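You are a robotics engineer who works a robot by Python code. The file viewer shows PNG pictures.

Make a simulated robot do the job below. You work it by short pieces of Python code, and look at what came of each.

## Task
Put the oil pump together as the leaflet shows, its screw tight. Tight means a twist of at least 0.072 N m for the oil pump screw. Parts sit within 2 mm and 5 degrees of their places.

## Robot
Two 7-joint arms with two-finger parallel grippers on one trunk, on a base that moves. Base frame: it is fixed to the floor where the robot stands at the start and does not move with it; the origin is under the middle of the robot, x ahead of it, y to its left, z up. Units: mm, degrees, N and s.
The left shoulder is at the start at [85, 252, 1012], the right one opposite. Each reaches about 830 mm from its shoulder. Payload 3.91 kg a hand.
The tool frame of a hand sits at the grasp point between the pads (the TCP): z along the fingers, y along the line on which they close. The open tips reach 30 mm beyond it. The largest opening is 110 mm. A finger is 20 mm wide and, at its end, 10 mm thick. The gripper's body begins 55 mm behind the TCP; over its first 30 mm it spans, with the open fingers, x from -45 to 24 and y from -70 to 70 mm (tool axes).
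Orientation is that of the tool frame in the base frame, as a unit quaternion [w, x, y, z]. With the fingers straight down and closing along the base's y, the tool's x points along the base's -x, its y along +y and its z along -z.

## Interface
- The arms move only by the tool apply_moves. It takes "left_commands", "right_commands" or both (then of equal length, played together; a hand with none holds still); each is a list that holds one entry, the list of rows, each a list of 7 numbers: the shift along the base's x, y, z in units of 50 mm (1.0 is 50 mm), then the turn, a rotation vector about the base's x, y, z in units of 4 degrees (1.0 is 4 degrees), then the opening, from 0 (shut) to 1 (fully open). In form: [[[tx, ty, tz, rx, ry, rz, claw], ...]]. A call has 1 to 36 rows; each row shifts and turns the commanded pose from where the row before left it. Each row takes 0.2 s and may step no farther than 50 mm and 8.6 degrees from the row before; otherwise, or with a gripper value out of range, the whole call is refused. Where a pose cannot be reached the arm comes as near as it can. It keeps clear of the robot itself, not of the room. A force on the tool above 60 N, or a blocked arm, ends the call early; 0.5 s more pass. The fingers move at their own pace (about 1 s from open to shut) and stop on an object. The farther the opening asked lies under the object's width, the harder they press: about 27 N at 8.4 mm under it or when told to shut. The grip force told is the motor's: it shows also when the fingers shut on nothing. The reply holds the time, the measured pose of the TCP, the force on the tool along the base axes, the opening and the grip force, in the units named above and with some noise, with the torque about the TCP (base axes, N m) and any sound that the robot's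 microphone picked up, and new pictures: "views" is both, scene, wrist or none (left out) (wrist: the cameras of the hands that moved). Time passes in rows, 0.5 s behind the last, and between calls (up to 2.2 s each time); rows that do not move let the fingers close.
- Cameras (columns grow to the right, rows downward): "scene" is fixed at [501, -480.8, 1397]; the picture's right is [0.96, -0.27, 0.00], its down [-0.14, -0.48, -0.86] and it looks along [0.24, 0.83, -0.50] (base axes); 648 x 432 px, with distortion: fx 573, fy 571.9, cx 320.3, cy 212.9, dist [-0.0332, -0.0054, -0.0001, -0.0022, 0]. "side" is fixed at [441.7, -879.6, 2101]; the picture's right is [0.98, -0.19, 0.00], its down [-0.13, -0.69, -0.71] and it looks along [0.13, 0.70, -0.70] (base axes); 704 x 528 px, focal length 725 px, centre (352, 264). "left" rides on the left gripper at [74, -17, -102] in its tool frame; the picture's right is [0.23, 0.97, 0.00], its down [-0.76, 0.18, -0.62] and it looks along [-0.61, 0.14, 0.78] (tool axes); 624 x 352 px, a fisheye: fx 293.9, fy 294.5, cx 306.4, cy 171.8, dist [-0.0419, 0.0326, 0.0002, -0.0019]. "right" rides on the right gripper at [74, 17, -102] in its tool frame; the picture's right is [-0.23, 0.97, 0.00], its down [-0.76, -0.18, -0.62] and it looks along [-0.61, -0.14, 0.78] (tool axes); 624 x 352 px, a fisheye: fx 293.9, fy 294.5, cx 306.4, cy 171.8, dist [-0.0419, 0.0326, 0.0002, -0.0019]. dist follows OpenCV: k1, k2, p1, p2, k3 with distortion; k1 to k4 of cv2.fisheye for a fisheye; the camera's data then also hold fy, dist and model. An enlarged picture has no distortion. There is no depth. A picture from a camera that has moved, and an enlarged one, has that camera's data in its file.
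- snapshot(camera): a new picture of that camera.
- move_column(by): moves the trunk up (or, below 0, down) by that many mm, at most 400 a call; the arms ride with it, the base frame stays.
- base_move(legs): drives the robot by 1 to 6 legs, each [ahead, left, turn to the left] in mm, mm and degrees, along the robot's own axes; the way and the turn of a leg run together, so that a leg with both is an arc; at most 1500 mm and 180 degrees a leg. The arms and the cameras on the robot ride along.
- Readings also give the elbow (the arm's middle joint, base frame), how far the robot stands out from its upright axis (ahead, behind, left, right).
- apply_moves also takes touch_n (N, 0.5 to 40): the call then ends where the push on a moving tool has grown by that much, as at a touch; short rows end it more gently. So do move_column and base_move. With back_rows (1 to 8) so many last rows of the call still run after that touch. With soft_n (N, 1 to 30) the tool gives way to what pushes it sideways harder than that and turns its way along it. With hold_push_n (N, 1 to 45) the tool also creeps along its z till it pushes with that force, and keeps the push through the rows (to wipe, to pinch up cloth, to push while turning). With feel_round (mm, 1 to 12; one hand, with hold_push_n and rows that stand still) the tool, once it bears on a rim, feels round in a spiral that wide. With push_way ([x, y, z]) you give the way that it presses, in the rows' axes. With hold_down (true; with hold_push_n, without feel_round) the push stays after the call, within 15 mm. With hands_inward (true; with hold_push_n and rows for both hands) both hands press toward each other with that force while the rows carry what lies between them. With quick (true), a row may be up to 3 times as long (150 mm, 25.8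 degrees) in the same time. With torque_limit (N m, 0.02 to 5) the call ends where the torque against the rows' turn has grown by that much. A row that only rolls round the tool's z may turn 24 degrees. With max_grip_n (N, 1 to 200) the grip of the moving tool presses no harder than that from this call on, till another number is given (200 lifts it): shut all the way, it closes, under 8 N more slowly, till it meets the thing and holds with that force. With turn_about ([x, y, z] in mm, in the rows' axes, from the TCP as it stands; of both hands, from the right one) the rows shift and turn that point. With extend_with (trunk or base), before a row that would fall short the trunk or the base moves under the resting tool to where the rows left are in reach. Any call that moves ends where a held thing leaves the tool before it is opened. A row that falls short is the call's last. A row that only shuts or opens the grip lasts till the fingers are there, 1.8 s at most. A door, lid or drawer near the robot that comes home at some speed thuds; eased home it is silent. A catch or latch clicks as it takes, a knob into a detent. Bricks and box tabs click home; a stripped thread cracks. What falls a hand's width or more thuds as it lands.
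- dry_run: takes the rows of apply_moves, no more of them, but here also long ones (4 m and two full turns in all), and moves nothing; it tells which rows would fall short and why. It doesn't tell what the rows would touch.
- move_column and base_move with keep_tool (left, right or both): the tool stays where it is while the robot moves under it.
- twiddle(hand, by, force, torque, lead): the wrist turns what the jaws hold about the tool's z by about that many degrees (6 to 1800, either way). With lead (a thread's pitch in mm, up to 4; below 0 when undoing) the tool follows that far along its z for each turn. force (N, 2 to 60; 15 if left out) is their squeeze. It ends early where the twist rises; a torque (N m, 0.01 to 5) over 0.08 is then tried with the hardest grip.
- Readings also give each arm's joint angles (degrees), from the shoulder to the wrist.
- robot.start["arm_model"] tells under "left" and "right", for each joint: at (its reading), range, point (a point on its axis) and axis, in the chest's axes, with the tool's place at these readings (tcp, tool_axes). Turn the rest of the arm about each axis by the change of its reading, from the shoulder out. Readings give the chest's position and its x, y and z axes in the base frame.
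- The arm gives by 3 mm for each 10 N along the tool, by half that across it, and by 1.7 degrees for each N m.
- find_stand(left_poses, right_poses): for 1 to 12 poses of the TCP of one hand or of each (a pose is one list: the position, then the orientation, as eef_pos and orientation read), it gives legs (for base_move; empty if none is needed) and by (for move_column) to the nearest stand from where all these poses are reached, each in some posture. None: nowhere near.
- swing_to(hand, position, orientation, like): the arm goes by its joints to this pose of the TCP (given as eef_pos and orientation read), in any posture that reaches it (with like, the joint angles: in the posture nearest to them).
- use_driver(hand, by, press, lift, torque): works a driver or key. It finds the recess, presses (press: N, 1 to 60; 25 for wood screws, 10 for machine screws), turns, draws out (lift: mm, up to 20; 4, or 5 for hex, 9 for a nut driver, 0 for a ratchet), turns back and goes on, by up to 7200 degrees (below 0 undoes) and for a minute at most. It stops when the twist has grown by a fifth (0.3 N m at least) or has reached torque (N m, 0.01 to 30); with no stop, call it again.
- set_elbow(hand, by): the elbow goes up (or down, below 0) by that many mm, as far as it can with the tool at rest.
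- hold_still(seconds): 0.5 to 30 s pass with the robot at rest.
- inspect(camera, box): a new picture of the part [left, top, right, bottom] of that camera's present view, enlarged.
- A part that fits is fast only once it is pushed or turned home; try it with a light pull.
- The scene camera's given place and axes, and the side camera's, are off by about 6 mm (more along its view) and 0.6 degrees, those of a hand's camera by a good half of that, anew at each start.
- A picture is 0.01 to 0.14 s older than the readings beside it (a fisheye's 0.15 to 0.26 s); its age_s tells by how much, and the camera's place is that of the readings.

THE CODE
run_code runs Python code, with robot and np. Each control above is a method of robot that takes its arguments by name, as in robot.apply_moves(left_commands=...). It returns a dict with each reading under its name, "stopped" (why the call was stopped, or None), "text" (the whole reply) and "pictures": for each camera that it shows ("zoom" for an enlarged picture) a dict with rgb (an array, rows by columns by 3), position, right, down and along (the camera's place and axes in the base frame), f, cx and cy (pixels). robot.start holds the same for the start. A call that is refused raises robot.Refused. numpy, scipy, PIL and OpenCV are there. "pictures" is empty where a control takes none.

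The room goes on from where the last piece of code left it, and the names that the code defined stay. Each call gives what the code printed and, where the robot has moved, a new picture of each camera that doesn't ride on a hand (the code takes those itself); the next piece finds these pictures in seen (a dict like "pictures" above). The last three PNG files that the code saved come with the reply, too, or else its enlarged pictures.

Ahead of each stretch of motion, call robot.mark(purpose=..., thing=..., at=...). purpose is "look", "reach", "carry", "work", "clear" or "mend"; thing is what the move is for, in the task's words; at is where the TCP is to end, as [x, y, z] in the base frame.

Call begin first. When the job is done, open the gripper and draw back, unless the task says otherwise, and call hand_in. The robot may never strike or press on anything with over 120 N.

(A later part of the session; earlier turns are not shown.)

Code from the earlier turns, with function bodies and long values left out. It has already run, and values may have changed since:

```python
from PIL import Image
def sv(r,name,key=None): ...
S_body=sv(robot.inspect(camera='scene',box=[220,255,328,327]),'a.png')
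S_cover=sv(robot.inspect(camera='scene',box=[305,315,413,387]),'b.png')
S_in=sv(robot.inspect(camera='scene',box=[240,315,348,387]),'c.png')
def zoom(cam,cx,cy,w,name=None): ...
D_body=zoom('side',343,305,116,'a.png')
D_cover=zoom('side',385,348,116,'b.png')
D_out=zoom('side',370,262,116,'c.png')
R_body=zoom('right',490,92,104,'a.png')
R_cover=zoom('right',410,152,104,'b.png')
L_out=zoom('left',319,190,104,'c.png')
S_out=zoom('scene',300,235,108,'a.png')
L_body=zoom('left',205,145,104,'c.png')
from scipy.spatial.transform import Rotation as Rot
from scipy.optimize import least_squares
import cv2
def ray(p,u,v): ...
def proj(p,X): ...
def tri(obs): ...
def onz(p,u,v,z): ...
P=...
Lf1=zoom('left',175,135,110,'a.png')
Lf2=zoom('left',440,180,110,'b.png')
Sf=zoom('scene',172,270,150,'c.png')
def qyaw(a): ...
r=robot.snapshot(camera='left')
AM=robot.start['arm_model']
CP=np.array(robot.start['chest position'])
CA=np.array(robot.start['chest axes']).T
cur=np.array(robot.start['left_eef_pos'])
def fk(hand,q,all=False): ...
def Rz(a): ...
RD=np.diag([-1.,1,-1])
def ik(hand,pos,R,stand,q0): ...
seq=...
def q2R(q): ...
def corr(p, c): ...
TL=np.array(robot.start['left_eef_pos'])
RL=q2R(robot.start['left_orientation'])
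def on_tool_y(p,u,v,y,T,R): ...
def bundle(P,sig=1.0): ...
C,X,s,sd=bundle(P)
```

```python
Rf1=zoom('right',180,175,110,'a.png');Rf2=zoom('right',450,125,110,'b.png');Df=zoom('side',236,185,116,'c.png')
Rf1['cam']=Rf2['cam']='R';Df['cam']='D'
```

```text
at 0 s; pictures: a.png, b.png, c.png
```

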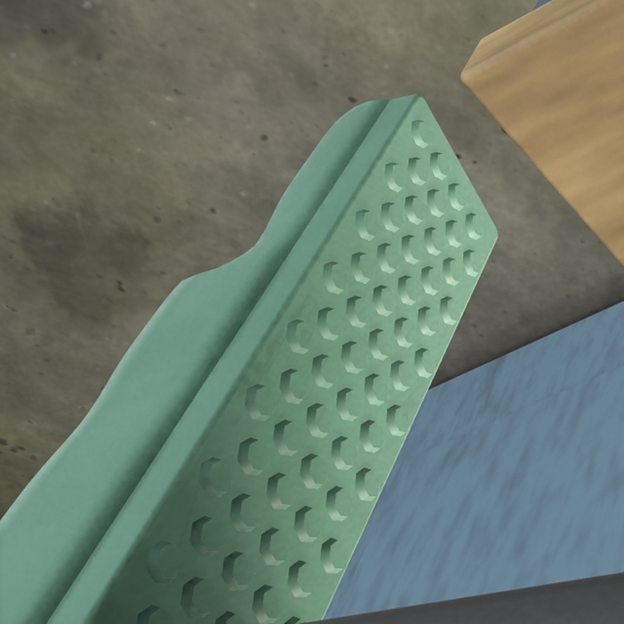

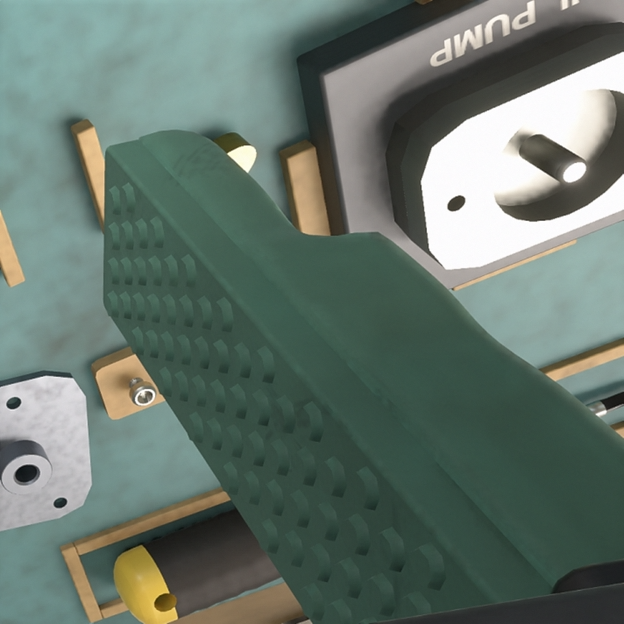

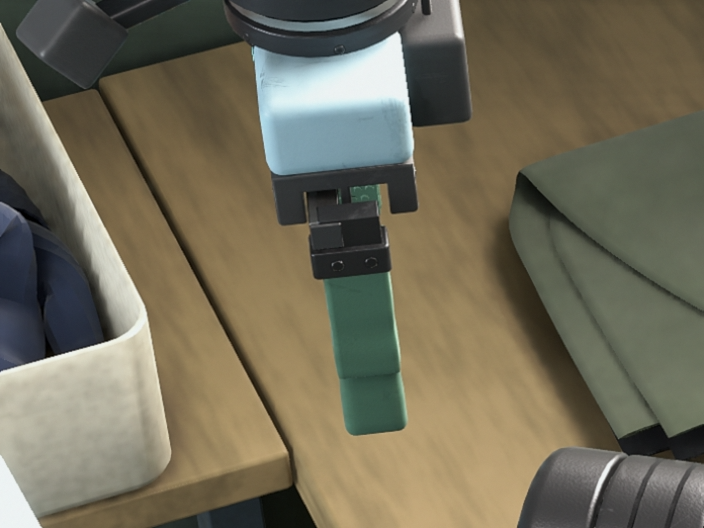

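```python
def orth(M):
    U,_,Vt=np.linalg.svd(M);return U@Vt
def camR(p): return orth(np.stack([p['right'],p['down'],p['along']],1))
TR=np.array(robot.start['right_eef_pos']);RR=q2R(robot.start['right_orientation'])
MOUNT={'L':(np.array([74.,-17,-102]),RL.T@camR(Lf1)),'R':(np.array([74.,17,-102]),RR.T@camR(Rf1))}
STOP={'L0':(TL,RL),'R0':(TR,RR)}
for p in (Lf1,Lf2,L_out,L_body): p['stop']='L0'
for p in (Rf1,Rf2,R_body,R_cover): p['stop']='R0'
# tool points: (pic,u,v,stop,kind,sx,sy,width)
TP=[(Lf1,526,125,'L0','in',1,-1,110),(Lf1,525,270,'L0','in',-1,-1,110),(Lf2,146,88,'L0','in',1,1,110),(Lf2,77,212,'L0','in',-1,1,110),
(Rf1,421,97,'R0','in',1,-1,110),(Rf1,497,236,'R0','in',-1,-1,110),(Rf2,106,150,'R0','in',1,1,110),(Rf2,104,310,'R0','in',-1,1,110),
(Sf,360,409,'R0','out',0,-1,110),(Df,376,433,'L0','out',0,-1,110)]
LEVEL=[('fr1','fr3'),('dA','dB'),('plateFL','plateNL'),('plateNR','plateNL'),('c_scr','c_d1'),('c_scr','c_d2'),('outer','inner')]
def rv(a): return cv2.Rodrigues(np.radians(np.array(a,float)))[0]
def posed(p,C,SP):
    c=C[p['cam']];o=dict(p)
    if p['cam'] in 'LR':
        T,R=SP[p['stop']];t,Rm=MOUNT[p['cam']]
        pos=T+R@(t+c[:3]);Rn=R@Rm@rv(c[3:])
    else:
        Rc=camR(p);pos=p['position']+Rc@c[:3];Rn=Rc@rv(c[3:])
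    o['position']=pos;o['right'],o['down'],o['along']=Rn.T;return o
def bundle(P,TP,sp=0.6,sr=0.08,extra=None,verbose=True):
    global C,SP,X,FG
    names=list(P);cams=['S','D','L','R']
    stops=sorted({p['stop'] for o in P.values() for p,_,_ in o if 'stop' in p and p['cam'] in 'LR'}|{t[3] for t in TP})
    pri={'S':[4,4,7,.4,.4,.4],'D':[4,4,7,.4,.4,.4],'L':[3,3,3,.3,.3,.3],'R':[3,3,3,.3,.3,.3]}
    n0=27+6*len(stops)
    x0=np.r_[np.concatenate([C[c] for c in cams]),np.zeros(n0-24),np.concatenate([X[n] if n in X else tri(P[n])[0] for n in names])]
    def un(x):
        C={c:x[6*i:6*i+6] for i,c in enumerate(cams)}
        SP={s:(STOP[s][0]+x[27+6*i:30+6*i],rv(x[30+6*i:33+6*i])@STOP[s][1]) for i,s in enumerate(stops)}
        return C,SP,{n:x[n0+3*j:n0+3+3*j] for j,n in enumerate(names)},x[24:27]
    def tp(t,SP,FG):
        p,u,v,st,kind,sx,sy,w=t;T,R=SP[st]
        return T+R@(np.array([sx*(10+FG[0]),sy*(w/2+FG[1]),30+FG[2]]) if kind=='in' else np.array([0,sy*(w/2+9),30+FG[2]-0.5]))
    def f(x):
        C,SP,X,FG=un(x);cache={}
        def cp(p):
            if id(p) not in cache: cache[id(p)]=posed(p,C,SP)
            return cache[id(p)]
        res=[C[c]/pri[c] for c in cams]+[FG/[1,1,.4],x[27:n0]/np.tile([sp]*3+[sr]*3,len(stops))]
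        for n in names:
            for p,u,v in P[n]: res.append((proj(cp(p),X[n])-[u,v])/p.get('sig',0.8))
        for t in TP: res.append((proj(cp(t[0]),tp(t,SP,FG))-[t[1],t[2]])/(1.5 if t[4]=='in' else 4))
        res.append(np.array([X[a][2]-X[b][2] for a,b in LEVEL])/0.2)
        if extra: res.append(extra(X))
        return np.concatenate(res)
    s=least_squares(f,x0);C,SP,X,FG=un(s.x)
    sd=np.sqrt(np.diag(np.linalg.inv(s.jac.T@s.jac)))
    if verbose:
        for i,c in enumerate(cams): print(c,C[c],sd[6*i:6*i+6])
        print('FG',FG,'cost',s.cost)
        for i,st in enumerate(stops): print(st,s.x[27+6*i:33+6*i])
        for j,(k,v) in enumerate(X.items()): print(k,v,sd[n0+3*j:n0+3+3*j],[round(float(np.linalg.norm(proj(posed(p,C,SP),v)-[u,w])),1) for p,u,w in P[k]])
        print([(proj(posed(t[0],C,SP),tp(t,SP,FG))-[t[1],t[2]]).round(1) for t in TP])
C={c:np.zeros(6) for c in 'SDLR'}
bundle(P,TP)
```

```text
S [ 0.86 -5.14  2.11  0.35  0.53  0.21] [1.3  1.23 2.05 0.1  0.1  0.12]
D [ 5.23  5.92 -1.73 -0.26 -0.27 -0.44] [2.83 2.75 4.16 0.11 0.11 0.12]
L [ 0.06 -3.39 -5.5   0.22 -0.32 -0.09] [0.58 0.56 0.96 0.15 0.17 0.08]
R [-6.64  0.74  5.77 -0.17 -0.23  0.05] [0.54 0.41 0.88 0.15 0.13 0.07]
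FG [-0.31  1.43 -0.  ] cost 53.88710270680682
L0 [ 0.04 -0.09 -0.02 -0.01  0.03 -0.02]
R0 [-0.18  0.15  0.02 -0.02 -0.01 -0.01]
shaft [628.39 223.02 880.41] [1.   0.91 1.34] [0.9, 1.1, 1.0, 0.5]
dA [608.15 245.28 877.97] [0.97 0.9  1.33] [0.2, 0.6, 0.8, 0.5]
dB [635.27 252.57 877.91] [1.03 0.93 1.34] [0.2, 0.1, 0.6, 0.4]
hole [635.85 196.02 871.35] [1.04 0.93 1.42] [0.2, 0.5, 0.3]
cboss [732.63  67.54 845.16] [1.29 0.85 1.5 ] [0.4, 0.2, 0.3]
c_scr [704.33  66.02 835.18] [1.22 0.81 1.5 ] [0.1, 0.6, 0.6]
c_d1 [758.51  82.97 835.19] [1.37 0.87 1.51] [0.3, 0.6, 0.9]
c_d2 [760.05  55.07 835.18] [1.38 0.87 1.51] [0.4, 0.6, 1.1]
screw [704.6  111.84 846.57] [1.22 0.84 1.48] [0.7, 0.3, 1.0]
outer [716.44 437.58 842.12] [1.37 1.4  1.67] [0.5, 0.7, 0.4]
inner [625.64 135.04 842.14] [1.04 0.91 1.68] [0.4, 0.6]
matFL [742.35 515.62 828.67] [1.54 1.72 1.86] [0.7, 1.0, 0.3]
tip [753.73 303.1  835.91] [1.38 1.2  1.63] [0.7, 1.5, 1.3, 0.4]
fr1 [725.5  312.03 834.17] [1.3  1.17 1.58] [0.4, 0.8, 0.6, 0.6]
fr3 [786.35  84.1  834.15] [1.45 0.89 1.57] [0.5, 2.7, 2.7]
plateFL [661.26 291.3  848.06] [1.14 1.05 1.43] [0.5, 0.8, 0.9, 0.7]
plateNL [566.31 266.47 847.91] [0.96 0.94 1.41] [0.7, 0.7, 1.0]
plateNR [594.13 161.41 847.99] [0.98 0.79 1.41] [0.5, 0.7, 0.5]
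bar1 [600.7   89.43 838.51] [1.   1.01 1.49] [0.6, 1.4, 0.4]
bar2 [609.76  54.62 838.32] [1.02 1.05 1.53] [0.2, 0.4, 0.2]
[array([ 0.7, -1.8]), array([-0.7,  2.3]), array([-1. , -0.1]), array([ 1. , -0.1]), array([-0.8,  0. ]), array([ 0.7, -0.6]), array([0. , 1.7]), array([-0.1, -1.5]), array([ 3.8, -2.4]), array([-2. , -0.2])]
at 0 s; pictures: none, as the robot has not moved
```

```python
from PIL import ImageDraw
def rect(p,c,z,half=25,ppm=10,grid=True,pp=None):
    # top view: x to the right, y up
    pp=pp or posed(p,C,SP);n=int(2*half*ppm)
    xs=c[0]-half+(np.arange(n)+.5)/ppm;ys=c[1]+half-(np.arange(n)+.5)/ppm
    G=np.stack(list(np.meshgrid(xs,ys))+[np.full((n,n),float(z))],-1)
    uv=proj(pp,G).astype(np.float32)-0.5
    im=cv2.remap(p['rgb'],uv[...,0],uv[...,1],cv2.INTER_CUBIC)
    if grid:
        im=im.copy()
        for k in range(-int(half//5),int(half//5)+1):
            for l in range(-int(half//5),int(half//5)+1):
                cv2.circle(im,(int(n/2+k*5*ppm),int(n/2+l*5*ppm)),2 if k==l==0 else 1,(255,0,0),-1)
    return im
def hs(ims,name): Image.fromarray(np.hstack(ims)).save(name)
hs([rect(p,X['outer'],X['outer'][2],22) for p in (L_out,D_out,S_out)],'a.png')
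hs([rect(p,X['inner'],X['inner'][2],22) for p in (S_in,D_cover)],'b.png')
hs([rect(p,X['shaft'],X['hole'][2],32,7) for p in (R_body,L_body,D_body)],'c.png')
```

```text
at 0 s; pictures: a.png, b.png, c.png
```

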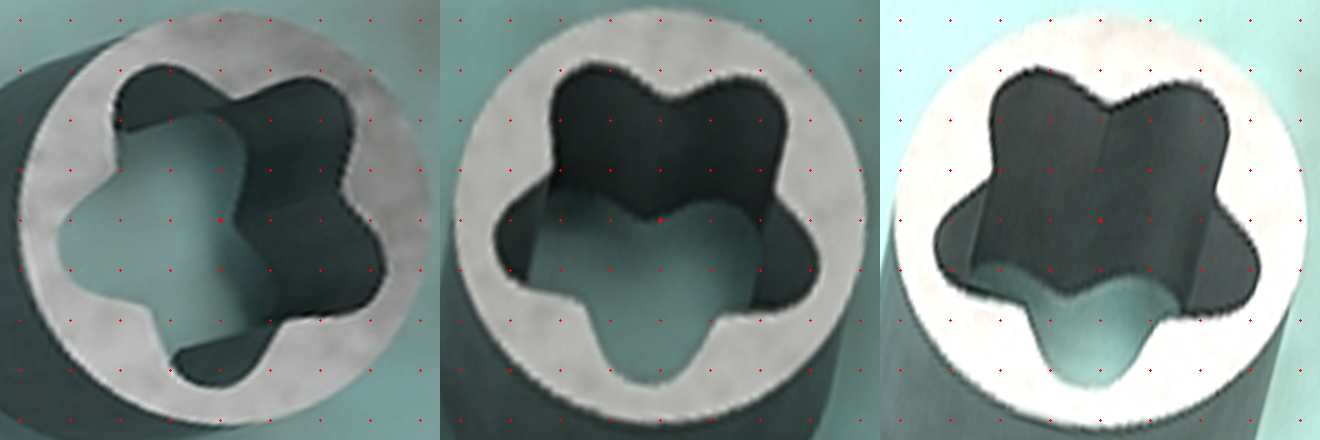

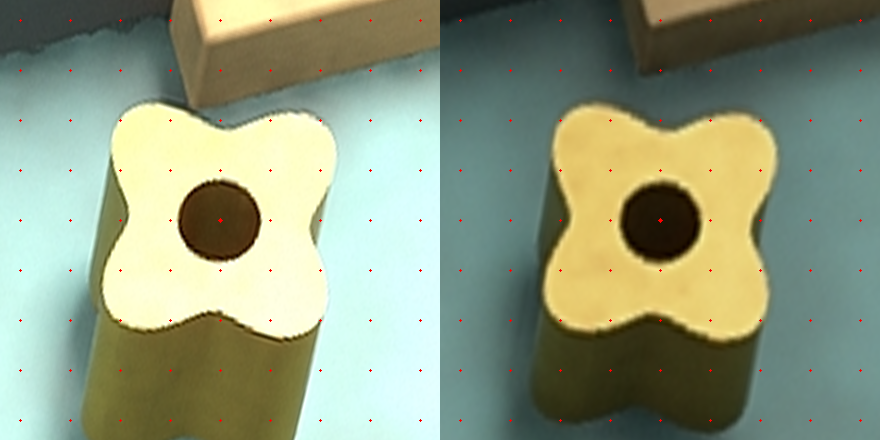

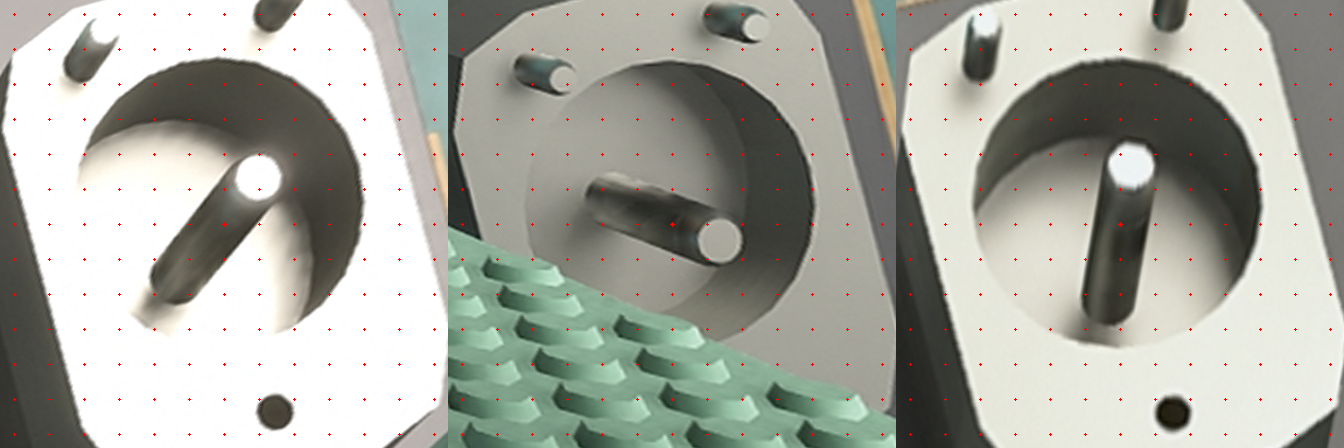

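```python
Z3=zoom('scene',478,186,66,'a.png');Z4=zoom('scene',532,212,80,'b.png');Z2=zoom('scene',433,167,66,'c.png')
```

```text
at 0 s; pictures: a.png, b.png, c.png
```

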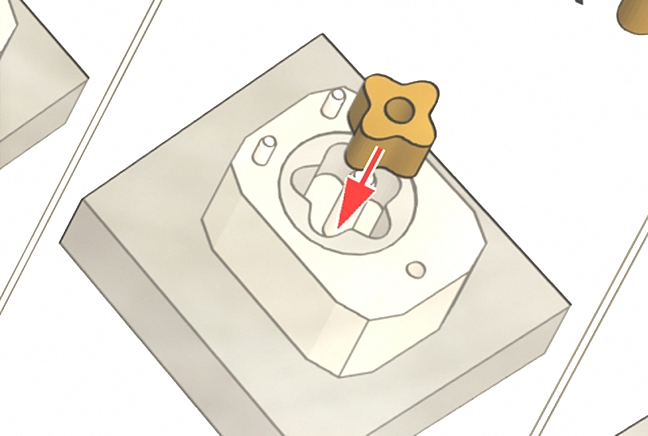

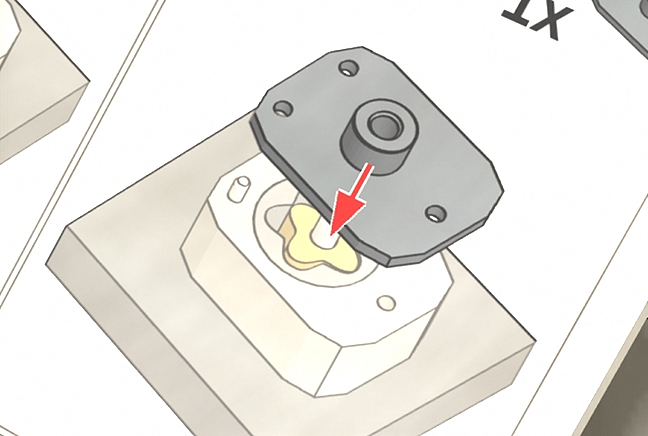

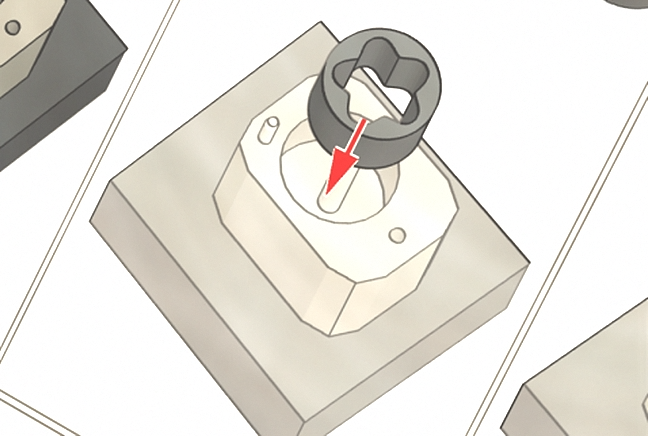

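```python
robot.mark(purpose='reach',thing='outer rotor',at=[575,94,1143])
r=robot.base_move(legs=[[20,40,-33]]);print(r['text'])
LAST=r
p=sv(robot.snapshot(camera='left'),'a.png');print(p['position'],q2R(r['left_orientation']).T@(p['position']-r['left_eef_pos']))
p=sv(robot.snapshot(camera='right'),'b.png');print(p['position'],q2R(r['right_orientation']).T@(p['position']-r['right_eef_pos']))
```

```text
time_s: 2.1
left_eef_pos: [575.2, 93.2, 1142.0]
left_orientation: [0.0, 0.284, 0.959, 0.0]
left_wrist_force: [0.5, -0.2, -0.6]
left_ft_torque: [0.0, -0.02, 0.01]
left_width: 110.0
left_grasp_force: 0.0
left_joint angles: [19.4, 130.7, 45.1, 95.2, 132.8, -105.5, 33.4]
left_elbow: [441.6, 350.2, 1230.2]
right_eef_pos: [426.0, -271.3, 1131.8]
right_orientation: [0.001, 0.285, 0.959, -0.001]
right_wrist_force: [-1.3, 0.5, -0.7]
right_ft_torque: [-0.02, 0.0, 0.01]
right_width: 109.9
right_grasp_force: 0.0
right_joint angles: [154.2, 10.3, -77.0, 70.6, -66.8, 115.1, -111.2]
right_elbow: [186.4, -409.0, 1179.1]
trunk travel left (down, up): [-272.0, 243.0]
robot x, y, heading: [29.3, 30.9, -33.0]
stands out: [544.0, 319.0, 571.0, 357.0]
chest position: [88.5, -4.9, 1023.4]
chest axes: [[0.6857, -0.4469, -0.5746], [0.546, 0.8378, -0.0001], [0.4815, -0.3136, 0.8184]]
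[ 504.6  119.1 1245.7] [  73.32  -16.72 -103.7 ]
[ 371.7 -215.8 1233.7] [  75.54   16.7  -102.11]
at 2 s; pictures: scene, side, a.png, b.png
```

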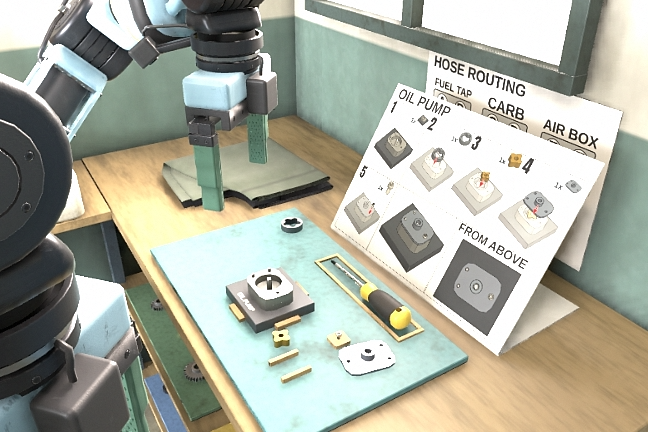

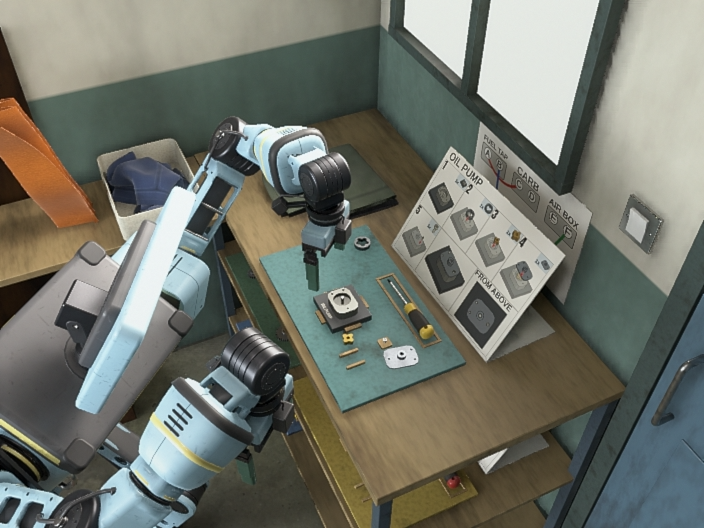

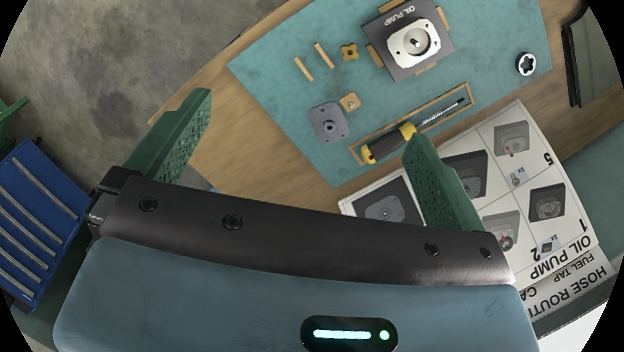

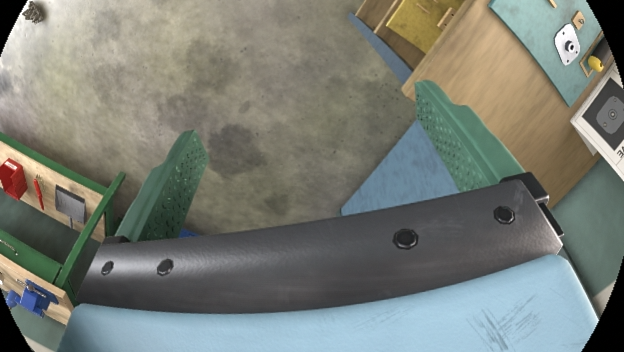

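```python
LOG=[]
def newstop(name,r,p):
    # mean of the TCP reading and the one implied by the picture
    R=q2R(r['left_orientation']);R2=camR(p)@MOUNT['L'][1].T;Rm=orth(R+R2)
    T2=p['position']-Rm@MOUNT['L'][0]
    STOP[name]=((np.array(r['left_eef_pos'])+T2)/2,Rm)
    print(name,r['left_eef_pos'],T2,np.degrees(cv2.Rodrigues(R@R2.T)[0].ravel()))
def lz(stop,cx,cy,w=104,name=None):
    cx=np.clip(cx,w/2,624-w/2);cy=np.clip(cy,w/2,352-w/2)
    box=[int(round(v)) for v in (cx-w/2,cy-w/2,cx+w/2,cy+w/2)]
    p=list(robot.inspect(camera='left',box=box)['pictures'].values())[0];p['cam']='L';p['stop']=stop
    if name: Image.fromarray(p['rgb']).save(name)
    return p
L1_body=lz('L1',412,52,104,'a.png');L1_cov=lz('L1',335,92,110,'b.png');L1_out=lz('L1',502,80,104,'c.png')
newstop('L1',LAST,L1_body)
```

```text
L1 [575.2, 93.2, 1142.0] [ 575.97   93.05 1143.73] [ 0.04  0.04 -0.04]
at 2 s; pictures: a.png, b.png, c.png
```

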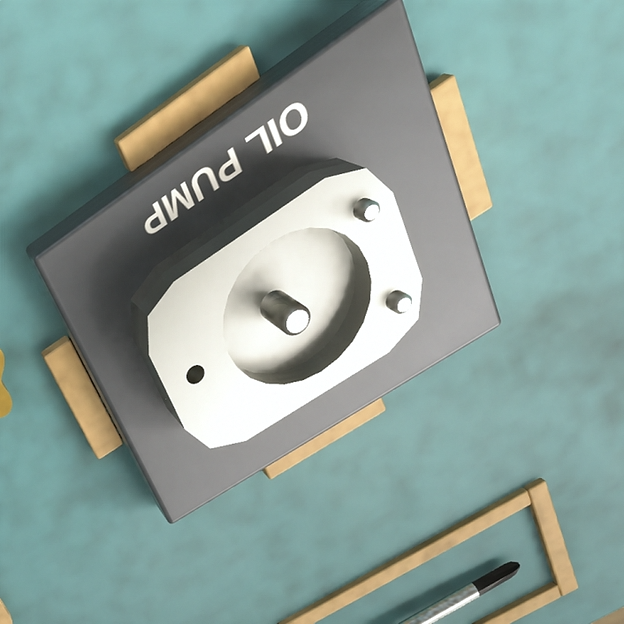

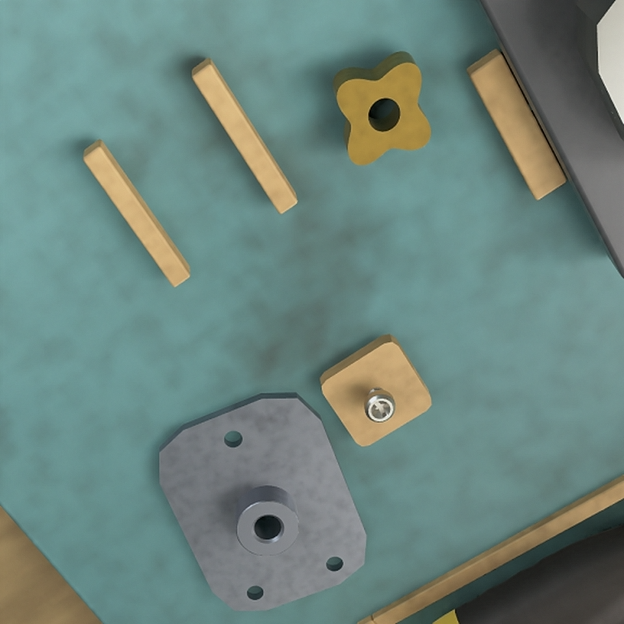

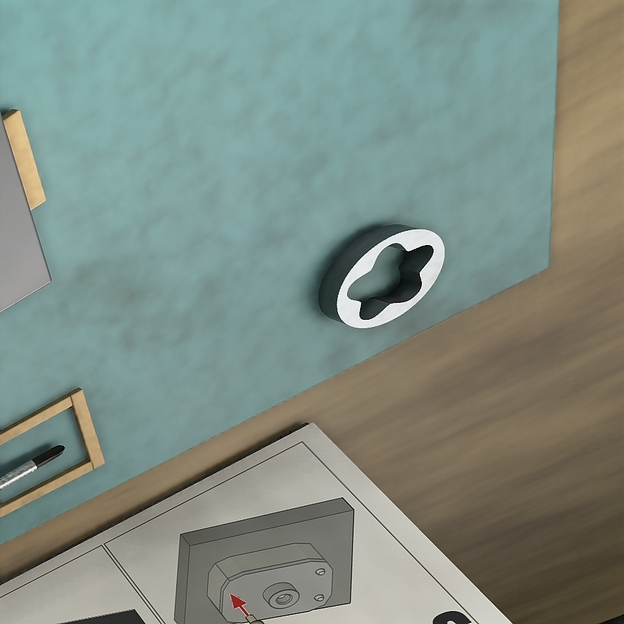

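```python
from scipy.ndimage import map_coordinates,gaussian_filter1d
def samp(p,pp,G):
    uv=proj(pp,G)-0.5
    ok=(uv[...,0]>1)&(uv[...,1]>1)&(uv[...,0]<p['rgb'].shape[1]-2)&(uv[...,1]<p['rgb'].shape[0]-2)
    return np.stack([map_coordinates(p['rgb'][...,k].astype(float),[uv[...,1],uv[...,0]],order=1,mode='nearest') for k in range(3)],-1),ok
def circ(p,c,r,win=1.2,arc=(0,360),fixr=False,pp=None,sign=0,it=2):
    pp=pp or posed(p,C,SP);c=np.array(c,float)
    for _ in range(it):
        th=np.radians(np.linspace(arc[0],arc[1],120,endpoint=False));rr=np.arange(max(r-win,.1),r+win,0.02)
        G=np.stack([c[0]+np.outer(np.cos(th),rr),c[1]+np.outer(np.sin(th),rr),np.full((len(th),len(rr)),c[2])],-1)
        I,ok=samp(p,pp,G);g=gaussian_filter1d(I,5,axis=1,order=1,mode='nearest')
        g=np.linalg.norm(g,axis=-1) if sign==0 else np.maximum(sign*g.sum(-1),0)
        k=g.argmax(1);w=g.max(1);m=(w>0.25*np.percentile(w,75))&(k>2)&(k<len(rr)-3)&ok.all(1)
        E=G[np.arange(len(th)),k][m,:2]
        s=least_squares(lambda x:np.linalg.norm(E-x[:2],axis=1)-(r if fixr else x[2]),[c[0],c[1],r],loss='cauchy',f_scale=0.1)
        c[:2]=s.x[:2]
        if not fixr: r=s.x[2]
        win=min(win,0.7)
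    return c,r,float(np.median(np.abs(s.fun))),int(m.sum()),proj(pp,c)
SP['L1']=STOP['L1']
for k,o in dict(shaft=(L1_body,297,321),dA=(L1_body,371,213),dB=(L1_body,404,305),hole=(L1_body,195,374.5),plateFL=(L1_body,499,322),plateNR=(L1_body,35,259),
  tip=(L1_body,519,566),fr1=(L1_body,544,479),cboss=(L1_cov,268,528),c_scr=(L1_cov,233,438.5),c_d1=(L1_cov,334.5,564),c_d2=(L1_cov,255,592.5),screw=(L1_cov,380.5,409),inner=(L1_cov,384,114.5),outer=(L1_out,391,277),matFL=(L1_out,549,267)).items():
    P[k].append(o);print(k,proj(posed(o[0],C,SP),X[k])-o[1:])
bundle(P,TP,verbose=False)
RAD=dict(outer=20.4,inner=4,hole=2.5,c_scr=2.7,c_d1=2.7,c_d2=2.7)
for k,r0 in RAD.items():
    for i,(p,u,v) in enumerate(P[k]):
        c,r,e,n,uv=circ(p,X[k],r0);print(k,p['cam'],c-X[k],round(r,2),round(e,3),n,uv-[u,v]);P[k][i]=(p,*uv)
bundle(P,TP)
```

```text
shaft [-6.84  9.15]
dA [-7.   9.6]
dB [-7.87  9.22]
hole [-4.91  6.93]
plateFL [-6.92  9.43]
plateNR [-1.14  5.45]
tip [-8.74  5.07]
fr1 [-7.59  8.64]
cboss [-6.89  3.25]
c_scr [-5.42  3.34]
c_d1 [-7.14  2.55]
c_d2 [-6.62  2.09]
screw [-5.62  3.25]
inner [-1.4   4.74]
outer [-11.35  10.62]
matFL [-12.81   8.28]
outer S [ 0.23 -0.21  0.  ] 20.54 0.045 71 [-0.33 -0.04]
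outer D [0.17 0.28 0.  ] 20.54 0.06 118 [ 0.17 -0.03]
outer L [ 0.66 -0.02  0.  ] 20.49 0.044 67 [0.17 1.64]
outer L [ 0.72 -0.05  0.  ] 20.52 0.053 120 [-1.12  3.35]
inner S [-0.08 -0.15  0.  ] 4.1 0.025 120 [0.07 0.69]
inner D [ 0.08 -0.1   0.  ] 4.05 0.057 120 [-0.13 -0.02]
inner L [0.14 0.02 0.  ] 4.18 0.02 120 [0.27 0.53]
hole S [-0.02 -0.13  0.  ] 2.53 0.039 120 [0.24 0.29]
hole D [ 0.13 -0.1   0.  ] 2.46 0.021 120 [-0.02  0.47]
hole R [-0.1  0.1  0. ] 2.52 0.037 120 [ 0.56 -0.23]
hole L [0.04 0.1  0.  ] 2.61 0.038 120 [0.39 0.12]
c_scr S [-0.   -0.19  0.  ] 2.75 0.038 120 [0.16 0.55]
c_scr D [ 0.01 -0.28  0.  ] 2.72 0.044 120 [0.46 0.06]
c_scr R [0.19 0.09 0.  ] 2.8 0.039 120 [-0.13 -0.01]
c_scr L [0.17 0.02 0.  ] 2.83 0.03 120 [0.26 0.67]
c_d1 S [-0.14 -0.15  0.  ] 2.68 0.039 120 [-0.17  0.22]
c_d1 D [-0.21 -0.29  0.  ] 2.65 0.043 120 [0.21 0.28]
c_d1 R [0.17 0.26 0.  ] 2.74 0.022 120 [ 0.52 -0.41]
c_d1 L [0.17 0.09 0.  ] 2.77 0.039 120 [0.1  0.02]
c_d2 S [-0.02 -0.13  0.  ] 2.7 0.037 120 [0.48 0.1 ]
c_d2 D [-0.1  -0.26  0.  ] 2.64 0.042 120 [ 0.14 -0.02]
c_d2 R [0.27 0.2  0.  ] 2.75 0.04 120 [ 0.05 -0.26]
c_d2 L [0.28 0.02 0.  ] 2.76 0.038 120 [0.19 0.4 ]
S [ 0.87 -5.35  3.26  0.38  0.45  0.14] [1.2  1.1  1.81 0.07 0.09 0.1 ]
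D [ 6.08  4.91  1.07 -0.28 -0.34 -0.53] [2.67 2.41 3.74 0.09 0.1  0.1 ]
L [-0.27 -2.71 -4.77  0.23 -0.52 -0.06] [0.49 0.39 0.87 0.12 0.11 0.07]
R [-6.88  0.42  6.38 -0.19 -0.14  0.03] [0.5  0.36 0.82 0.13 0.11 0.07]
FG [-0.36  1.12 -0.03] cost 68.0518838010923
L0 [-0.26 -0.03 -0.06  0.01  0.02  0.06]
L1 [ 0.59 -0.35 -0.33 -0.    0.01 -0.14]
R0 [-0.48  0.4   0.38 -0.03 -0.01  0.03]
shaft [627.38 223.04 881.37] [0.85 0.64 1.13] [1.0, 1.0, 0.6, 0.8, 1.0]
dA [607.23 245.16 878.97] [0.82 0.65 1.12] [0.1, 0.5, 0.4, 0.5, 0.3]
dB [634.22 252.49 878.93] [0.87 0.67 1.12] [0.3, 0.2, 1.0, 0.2, 0.6]
hole [634.94 196.1  872.23] [0.87 0.62 1.16] [0.1, 0.3, 0.2, 0.1]
cboss [731.84  68.27 845.98] [1.09 0.63 1.23] [0.3, 0.2, 0.7, 0.5]
c_scr [703.64  66.54 836.05] [1.03 0.61 1.24] [0.3, 0.4, 0.6, 0.2]
c_d1 [757.65  83.71 836.04] [1.17 0.65 1.25] [0.4, 0.8, 0.8, 0.4]
c_d2 [759.31  55.8  836.06] [1.17 0.65 1.25] [0.3, 0.7, 0.8, 0.4]
screw [703.67 112.1  847.77] [1.03 0.61 1.21] [0.6, 0.3, 1.2, 0.4]
outer [714.77 436.4  844.  ] [1.16 1.14 1.24] [0.5, 0.6, 0.3, 0.3]
inner [624.72 134.3  843.99] [0.88 0.56 1.22] [0.4, 0.2, 0.3]
matFL [740.24 513.78 830.77] [1.3  1.42 1.4 ] [0.5, 0.9, 0.5, 0.6]
tip [752.2  302.61 837.5 ] [1.18 0.9  1.29] [0.7, 1.6, 1.4, 0.4, 0.8]
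fr1 [723.88 311.5  835.54] [1.11 0.89 1.27] [0.9, 1.2, 0.7, 0.6, 1.4]
fr3 [785.22  84.57 835.47] [1.25 0.68 1.28] [0.6, 2.6, 2.8]
plateFL [659.97 290.84 849.36] [0.97 0.78 1.19] [0.6, 0.7, 1.1, 0.8, 1.0]
plateNL [565.46 266.12 849.2 ] [0.81 0.69 1.17] [1.2, 1.1, 1.6]
plateNR [593.29 160.95 849.39] [0.83 0.56 1.17] [0.7, 0.8, 0.3, 1.0]
bar1 [600.03  89.62 839.58] [0.85 0.68 1.25] [0.7, 1.4, 0.2]
bar2 [609.11  54.86 839.41] [0.87 0.7  1.28] [0.2, 0.3, 0.1]
[array([ 0.1, -1.4]), array([-0.8,  2.7]), array([-0.7, -0.8]), array([ 1.5, -0.4]), array([-0.6, -0.4]), array([ 0.7, -0.9]), array([-0. ,  2.2]), array([-0.4, -1.2]), array([ 3.5, -2.2]), array([-0.5, -0.6])]
at 2 s; pictures: none, as the robot has not moved
```

```python
def zscan(p,c,r,zs,arc,pp=None):
    pp=pp or posed(p,C,SP);th=np.radians(np.linspace(*arc,60))
    G=np.stack([np.tile(c[0]+r*np.cos(th),(len(zs),1)),np.tile(c[1]+r*np.sin(th),(len(zs),1)),np.tile(zs[:,None],(1,60))],-1)
    I,ok=samp(p,pp,G);g=np.linalg.norm(gaussian_filter1d(I,3,axis=0,order=1,mode='nearest'),axis=-1).mean(1)
    return round(zs[g.argmax()],2)
print('outer bottom',zscan(S_out,X['outer'],20.5,np.arange(825,838,.05),(220,300)),zscan(L_out,X['outer'],20.5,np.arange(825,838,.05),(160,240)),zscan(L1_out,X['outer'],20.5,np.arange(825,838,.05),(200,280)))
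ax=(X['dA']+X['dB'])/2-X['hole'];print('axis',np.degrees(np.arctan2(ax[1],ax[0])),np.linalg.norm(ax[:2]));ax[2]=0;ax/=np.linalg.norm(ax)
pc=X['shaft']+2.7*ax;pc[2]=X['hole'][2]
P['pocket']=[]
for p in (S_body,D_body,R_body,L_body,L1_body):
    c,r,e,n,uv=circ(p,pc,20.7);print(p['cam'],c,r,e,n);P['pocket'].append((p,*uv))
LEVEL.append(('pocket','hole'))
print('floor',zscan(S_body,pc,20.7,np.arange(850,866,.05),(40,120)),zscan(R_body,pc,20.7,np.arange(850,866,.05),(10,90)))
print('boss',[circ(p,X['cboss'],9)[:3] for p in (S_cover,L1_cov,R_cover)])
def yawof(R):
    M=R@RD.T;return np.degrees(np.arctan2(M[1,0],M[0,0]))
CMD={'p':SP['L1'][0].copy(),'yaw':-33.0,'w':110.}
def path(way,yaw=None,w=None,step=40,n=None,wspan=(0,1),yspan=(0,1),ease=True):
    # smooth rows through waypoints (corners rounded), eased at both ends
    pts=np.array([CMD['p']]+[np.array(x,float) for x in way])
    for _ in range(3):
        if len(pts)>2:
            q=[pts[0]]
            for i in range(len(pts)-1):
                a,b=pts[i],pts[i+1]
                if i>0:q.append(.75*a+.25*b)
                if i<len(pts)-2:q.append(.25*a+.75*b)
            pts=np.array(q+[pts[-1]])
    s=np.r_[0,np.cumsum(np.linalg.norm(np.diff(pts,axis=0),axis=1))]
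    yaw=CMD['yaw'] if yaw is None else yaw;w=CMD['w'] if w is None else w;dy=yaw-CMD['yaw']
    k=1.5 if ease else 1
    n=n or int(max(1,np.ceil(k*s[-1]/step),np.ceil(k*abs(dy)/8.3/(yspan[1]-yspan[0]))))
    t=np.linspace(0,1,n+1);e=(lambda t:t*t*(3-2*t)) if ease else (lambda t:t)
    sp=lambda a:np.clip((t-a[0])/(a[1]-a[0]),0,1)
    Q=np.stack([np.interp(e(t)*s[-1],s,pts[:,i]) for i in range(3)],1) if s[-1]>0 else np.tile(pts[0],(n+1,1))
    Y=e(sp(yspan))*dy;W=CMD['w']+(w-CMD['w'])*sp(wspan)
    rows=[[*map(float,(Q[i+1]-Q[i])/50),0.,0.,float(Y[i+1]-Y[i])/4,float(np.clip(W[i+1]/110,0,1))] for i in range(n)]
    return rows,{'p':pts[-1].copy(),'yaw':yaw,'w':w}
rows,new=path([[680,380,1010],[714.8,436.4,905]],yaw=-82,w=56,step=48)
print(len(rows),robot.dry_run(left_commands=[rows])['text'])
```

```text
outer bottom 831.8 832.15 832.1
axis 105.0911321395484 54.606868063753154
S [626.89 225.93 872.23] 20.520436827327423 0.05747611570556721 88
D [626.99 226.02 872.23] 20.536117021686838 0.05422714599419365 95
R [626.86 226.06 872.23] 20.544433189346634 0.06199976196798396 80
L [627.24 225.5  872.23] 20.584417806984593 0.06361862692224562 85
L [626.9  225.96 872.23] 20.580649129629087 0.04019275830160218 80
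floor 860.0 860.3
boss [(array([731.89,  68.26, 845.98]), np.float64(9.836752661882727), 0.06073054887135676), (array([731.94,  68.22, 845.98]), np.float64(9.65852556834481), 0.08970042738374406), (array([732.06,  68.3 , 845.98]), np.float64(9.624630821480636), 0.055305528972056095)]
15 every row is in reach
at 2 s; pictures: scene, side
```

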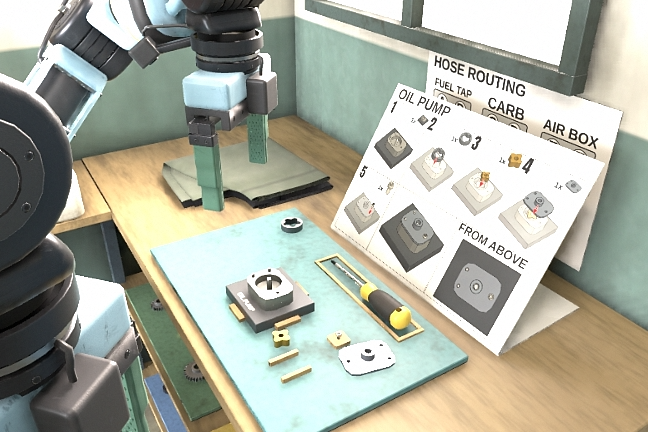

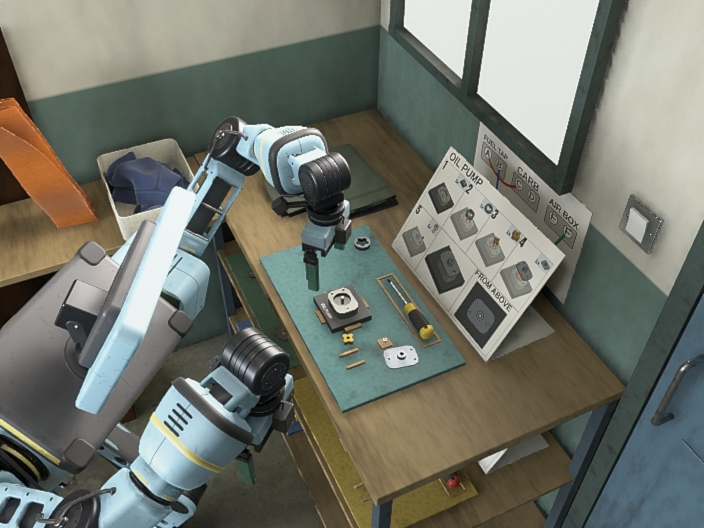

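```python
print('leaflet corner',tri([(posed(S_out,C,SP),508,168),(posed(D_out,C,SP),481,163),(posed(L1_out,C,SP),313,423)]))
def brief(r):
    q=r['left_joint angles'];pf,Rf=fk('left',q);ca=orth(np.array(r['chest axes']).T)
    R=q2R(r['left_orientation'])
    print('t',r['time_s'],'stop',r['stopped'],'pos',r['left_eef_pos'],'cmd',CMD['p'],'yaw %.2f'%yawof(R),'tilt',np.degrees(R[:2,2]),'F',r['left_wrist_force'],'T',r['left_ft_torque'],'w',r['left_width'],'g',r['left_grasp_force'])
    print('   q',q,'chest',r['chest position'],'fk',np.array(r['chest position'])+ca@pf,r['trunk travel left (down, up)'])
    known=('time_s','left_','right_','trunk','robot x','stands','chest')
    for l in r['text'].split('\n'):
        if not l.startswith(known) or 'mean' in l: print('   >>',l)
def run(rows,new=None,**kw):
    global LAST
    r=robot.apply_moves(left_commands=[rows],**kw);LAST=r
    if new: CMD.update(new)
    LOG.append((dict(CMD),r));brief(r);return r
def fe(X3,stop):
    # fisheye pixel of a point for the left camera
    pp=posed({'cam':'L','stop':stop},C,{**STOP,**SP});d=np.array(X3)-pp['position']
    x,y,z=d@pp['right'],d@pp['down'],d@pp['along'];r=np.hypot(x,y);th=np.arctan2(r,z)
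    td=th*(1-0.0419*th**2+0.0326*th**4+0.0002*th**6-0.0019*th**8)
    return 306.4+293.9*td*x/r,171.8+294.5*td*y/r
def here(name,save=None):
    p=robot.snapshot(camera='left')['pictures']['left'];newstop(name,LAST,p);SP[name]=STOP[name]
    if save: Image.fromarray(p['rgb']).save(save)
rows,new=path([[690,400,1000],[714.8,436.4,892]],yaw=-82,w=54,step=48)
robot.mark(purpose='reach',thing='outer rotor',at=[714.8,436.4,868])
run(rows,new);here('L2','a.png')
L2_out=lz('L2',*fe(X['outer'],'L2'),150,'b.png')
S2=zoom('scene',291,210,108,'c.png');S2['cam']='S'
```

```text
leaflet corner (array([790.1 , 430.33, 825.45]), array([0.57, 0.76, 0.21]))
t 5.6 stop None pos [715.8, 437.9, 891.4] cmd [714.8 436.4 892. ] yaw -82.13 tilt [-0.17  0.15] F [0.2, -0.9, 0.7] T [-0.01, 0.0, 0.03] w 53.7 g 0.0
   q [64.5, 104.2, -34.2, 77.1, 102.8, -89.1, -69.4] chest [88.7, -5.2, 1023.6] fk [715.65 438.42 891.98] [-272.0, 243.0]
   >> left joints allow a turn about the tool's z of: [100.0, -270.0]
L2 [715.8, 437.9, 891.4] [715.82 438.67 893.16] [ 0.08 -0.08 -0.22]
at 6 s; pictures: scene, side, a.png, b.png, c.png
```

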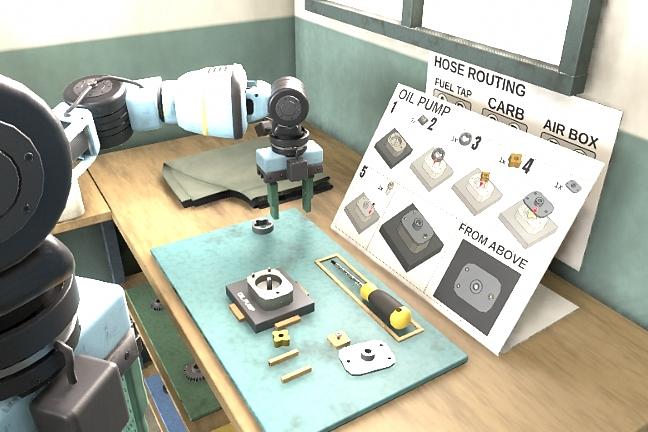

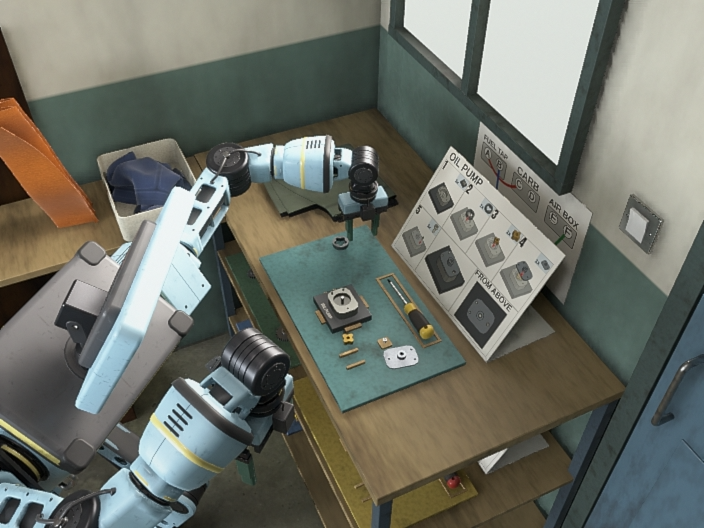

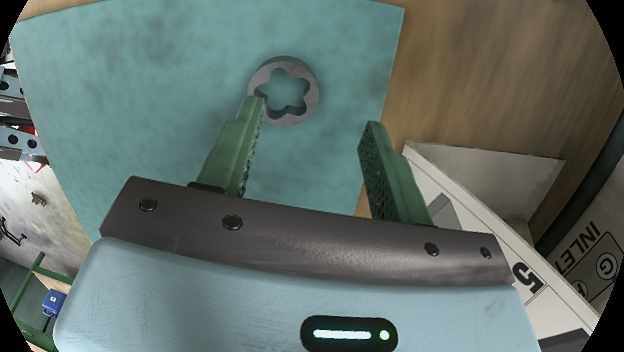

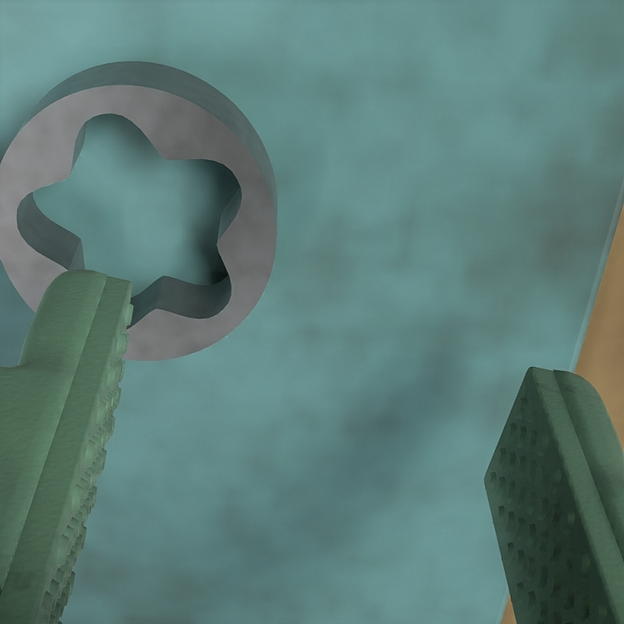

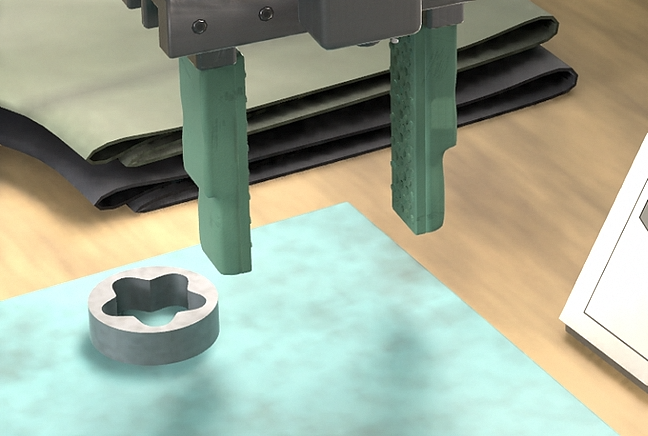

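```python
def sz(cx,cy,w=108,name=None,cam='scene'):
    p=zoom(cam,cx,cy,w,name);p['cam']='S' if cam=='scene' else 'D';return p
L2b=lz('L2',284,92,104);D2=sz(345,240,116,None,'side')
zt=X['outer'][2]
g=onz(posed(L2_out,C,SP),135,222,zt);print(g,onz(posed(S2,C,SP),154,299,zt))
P['outer2']=[]
for p in (L2b,S2,D2):
    g0=g if p['cam']=='L' else onz(posed(S2,C,SP),154,299,zt)
    c,r,e,n,uv=circ(p,g0,20.5,win=1.6);print(p['cam'],c,r,e,n);P['outer2'].append((p,*uv))
hs([rect(p,g,zt,24,9) for p in (L2b,S2,D2)],'a.png')
c=sv(robot.inspect(camera='scene',box=[210,200,440,400]),'b.png')
L2c=lz('L2',400,90,180,'c.png')
```

```text
[684.79 444.35 844.  ] [660.95 447.4  844.  ]
L [685.24 442.64 844.  ] 20.60682260142386 0.028182215831803248 94
S [660.64 447.42 844.  ] 20.405879811584864 0.06513705836617945 69
D [660.6  448.25 844.  ] 20.532834520413914 0.06305666060665871 86
at 6 s; pictures: a.png, b.png, c.png
```

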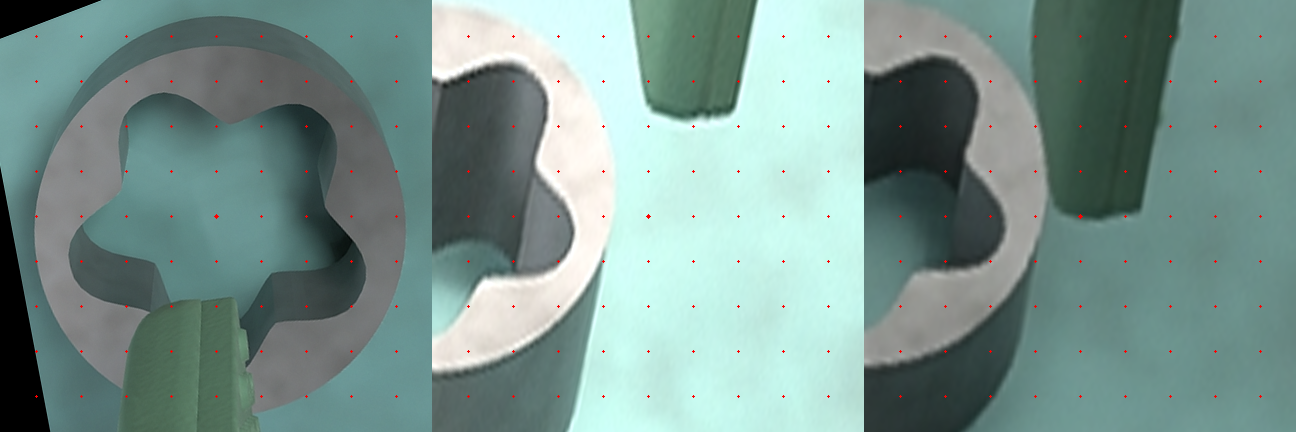

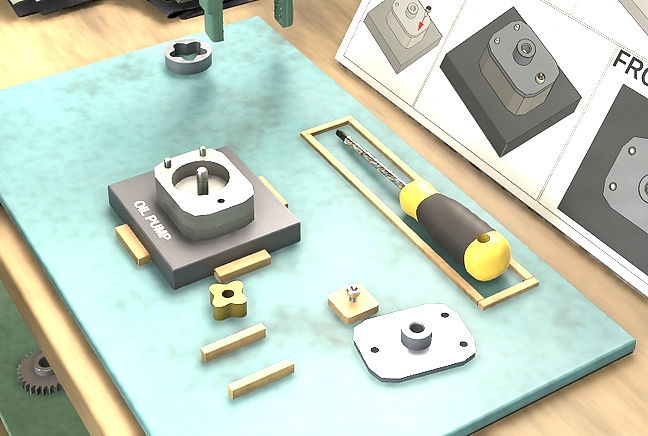

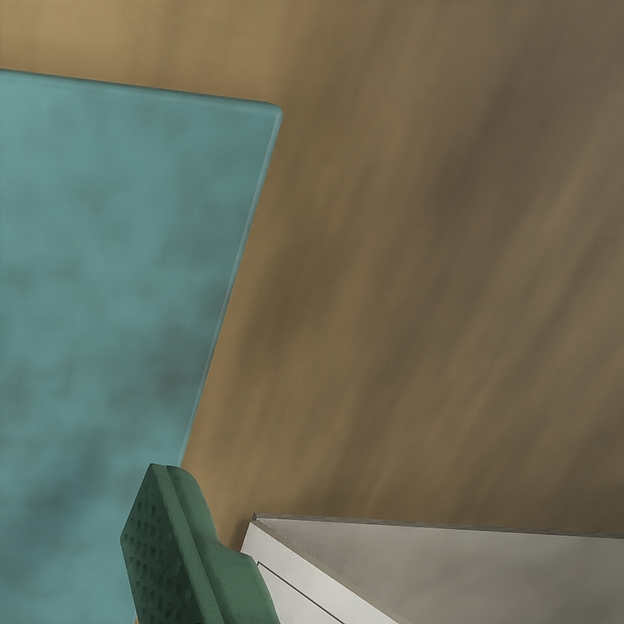

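```python
def still(s=0.5):
    global LAST
    LAST=robot.hold_still(seconds=s);LOG.append((dict(CMD),LAST));brief(LAST);return LAST
still(1.0);here('L3','a.png')
S3=sz(262,222,108,'b.png')
```

```text
t 6.7 stop None pos [715.7, 437.9, 891.8] cmd [714.8 436.4 892. ] yaw -82.13 tilt [-0.17  0.15] F [-0.7, 0.5, -0.4] T [0.02, 0.0, 0.02] w 53.7 g 0.1
   q [64.5, 104.2, -34.2, 77.1, 102.8, -89.1, -69.3] chest [88.6, -5.1, 1023.6] fk [715.57 438.49 891.98] [-272.0, 243.0]
   >> left_mean force: [-0.07, 0.22, -0.14]
   >> right_mean force: [-0.1, -0.03, 0.5]
L3 [715.7, 437.9, 891.8] [715.57 438.69 893.46] [ 0.07 -0.06 -0.27]
at 7 s; pictures: scene, side, a.png, b.png
```

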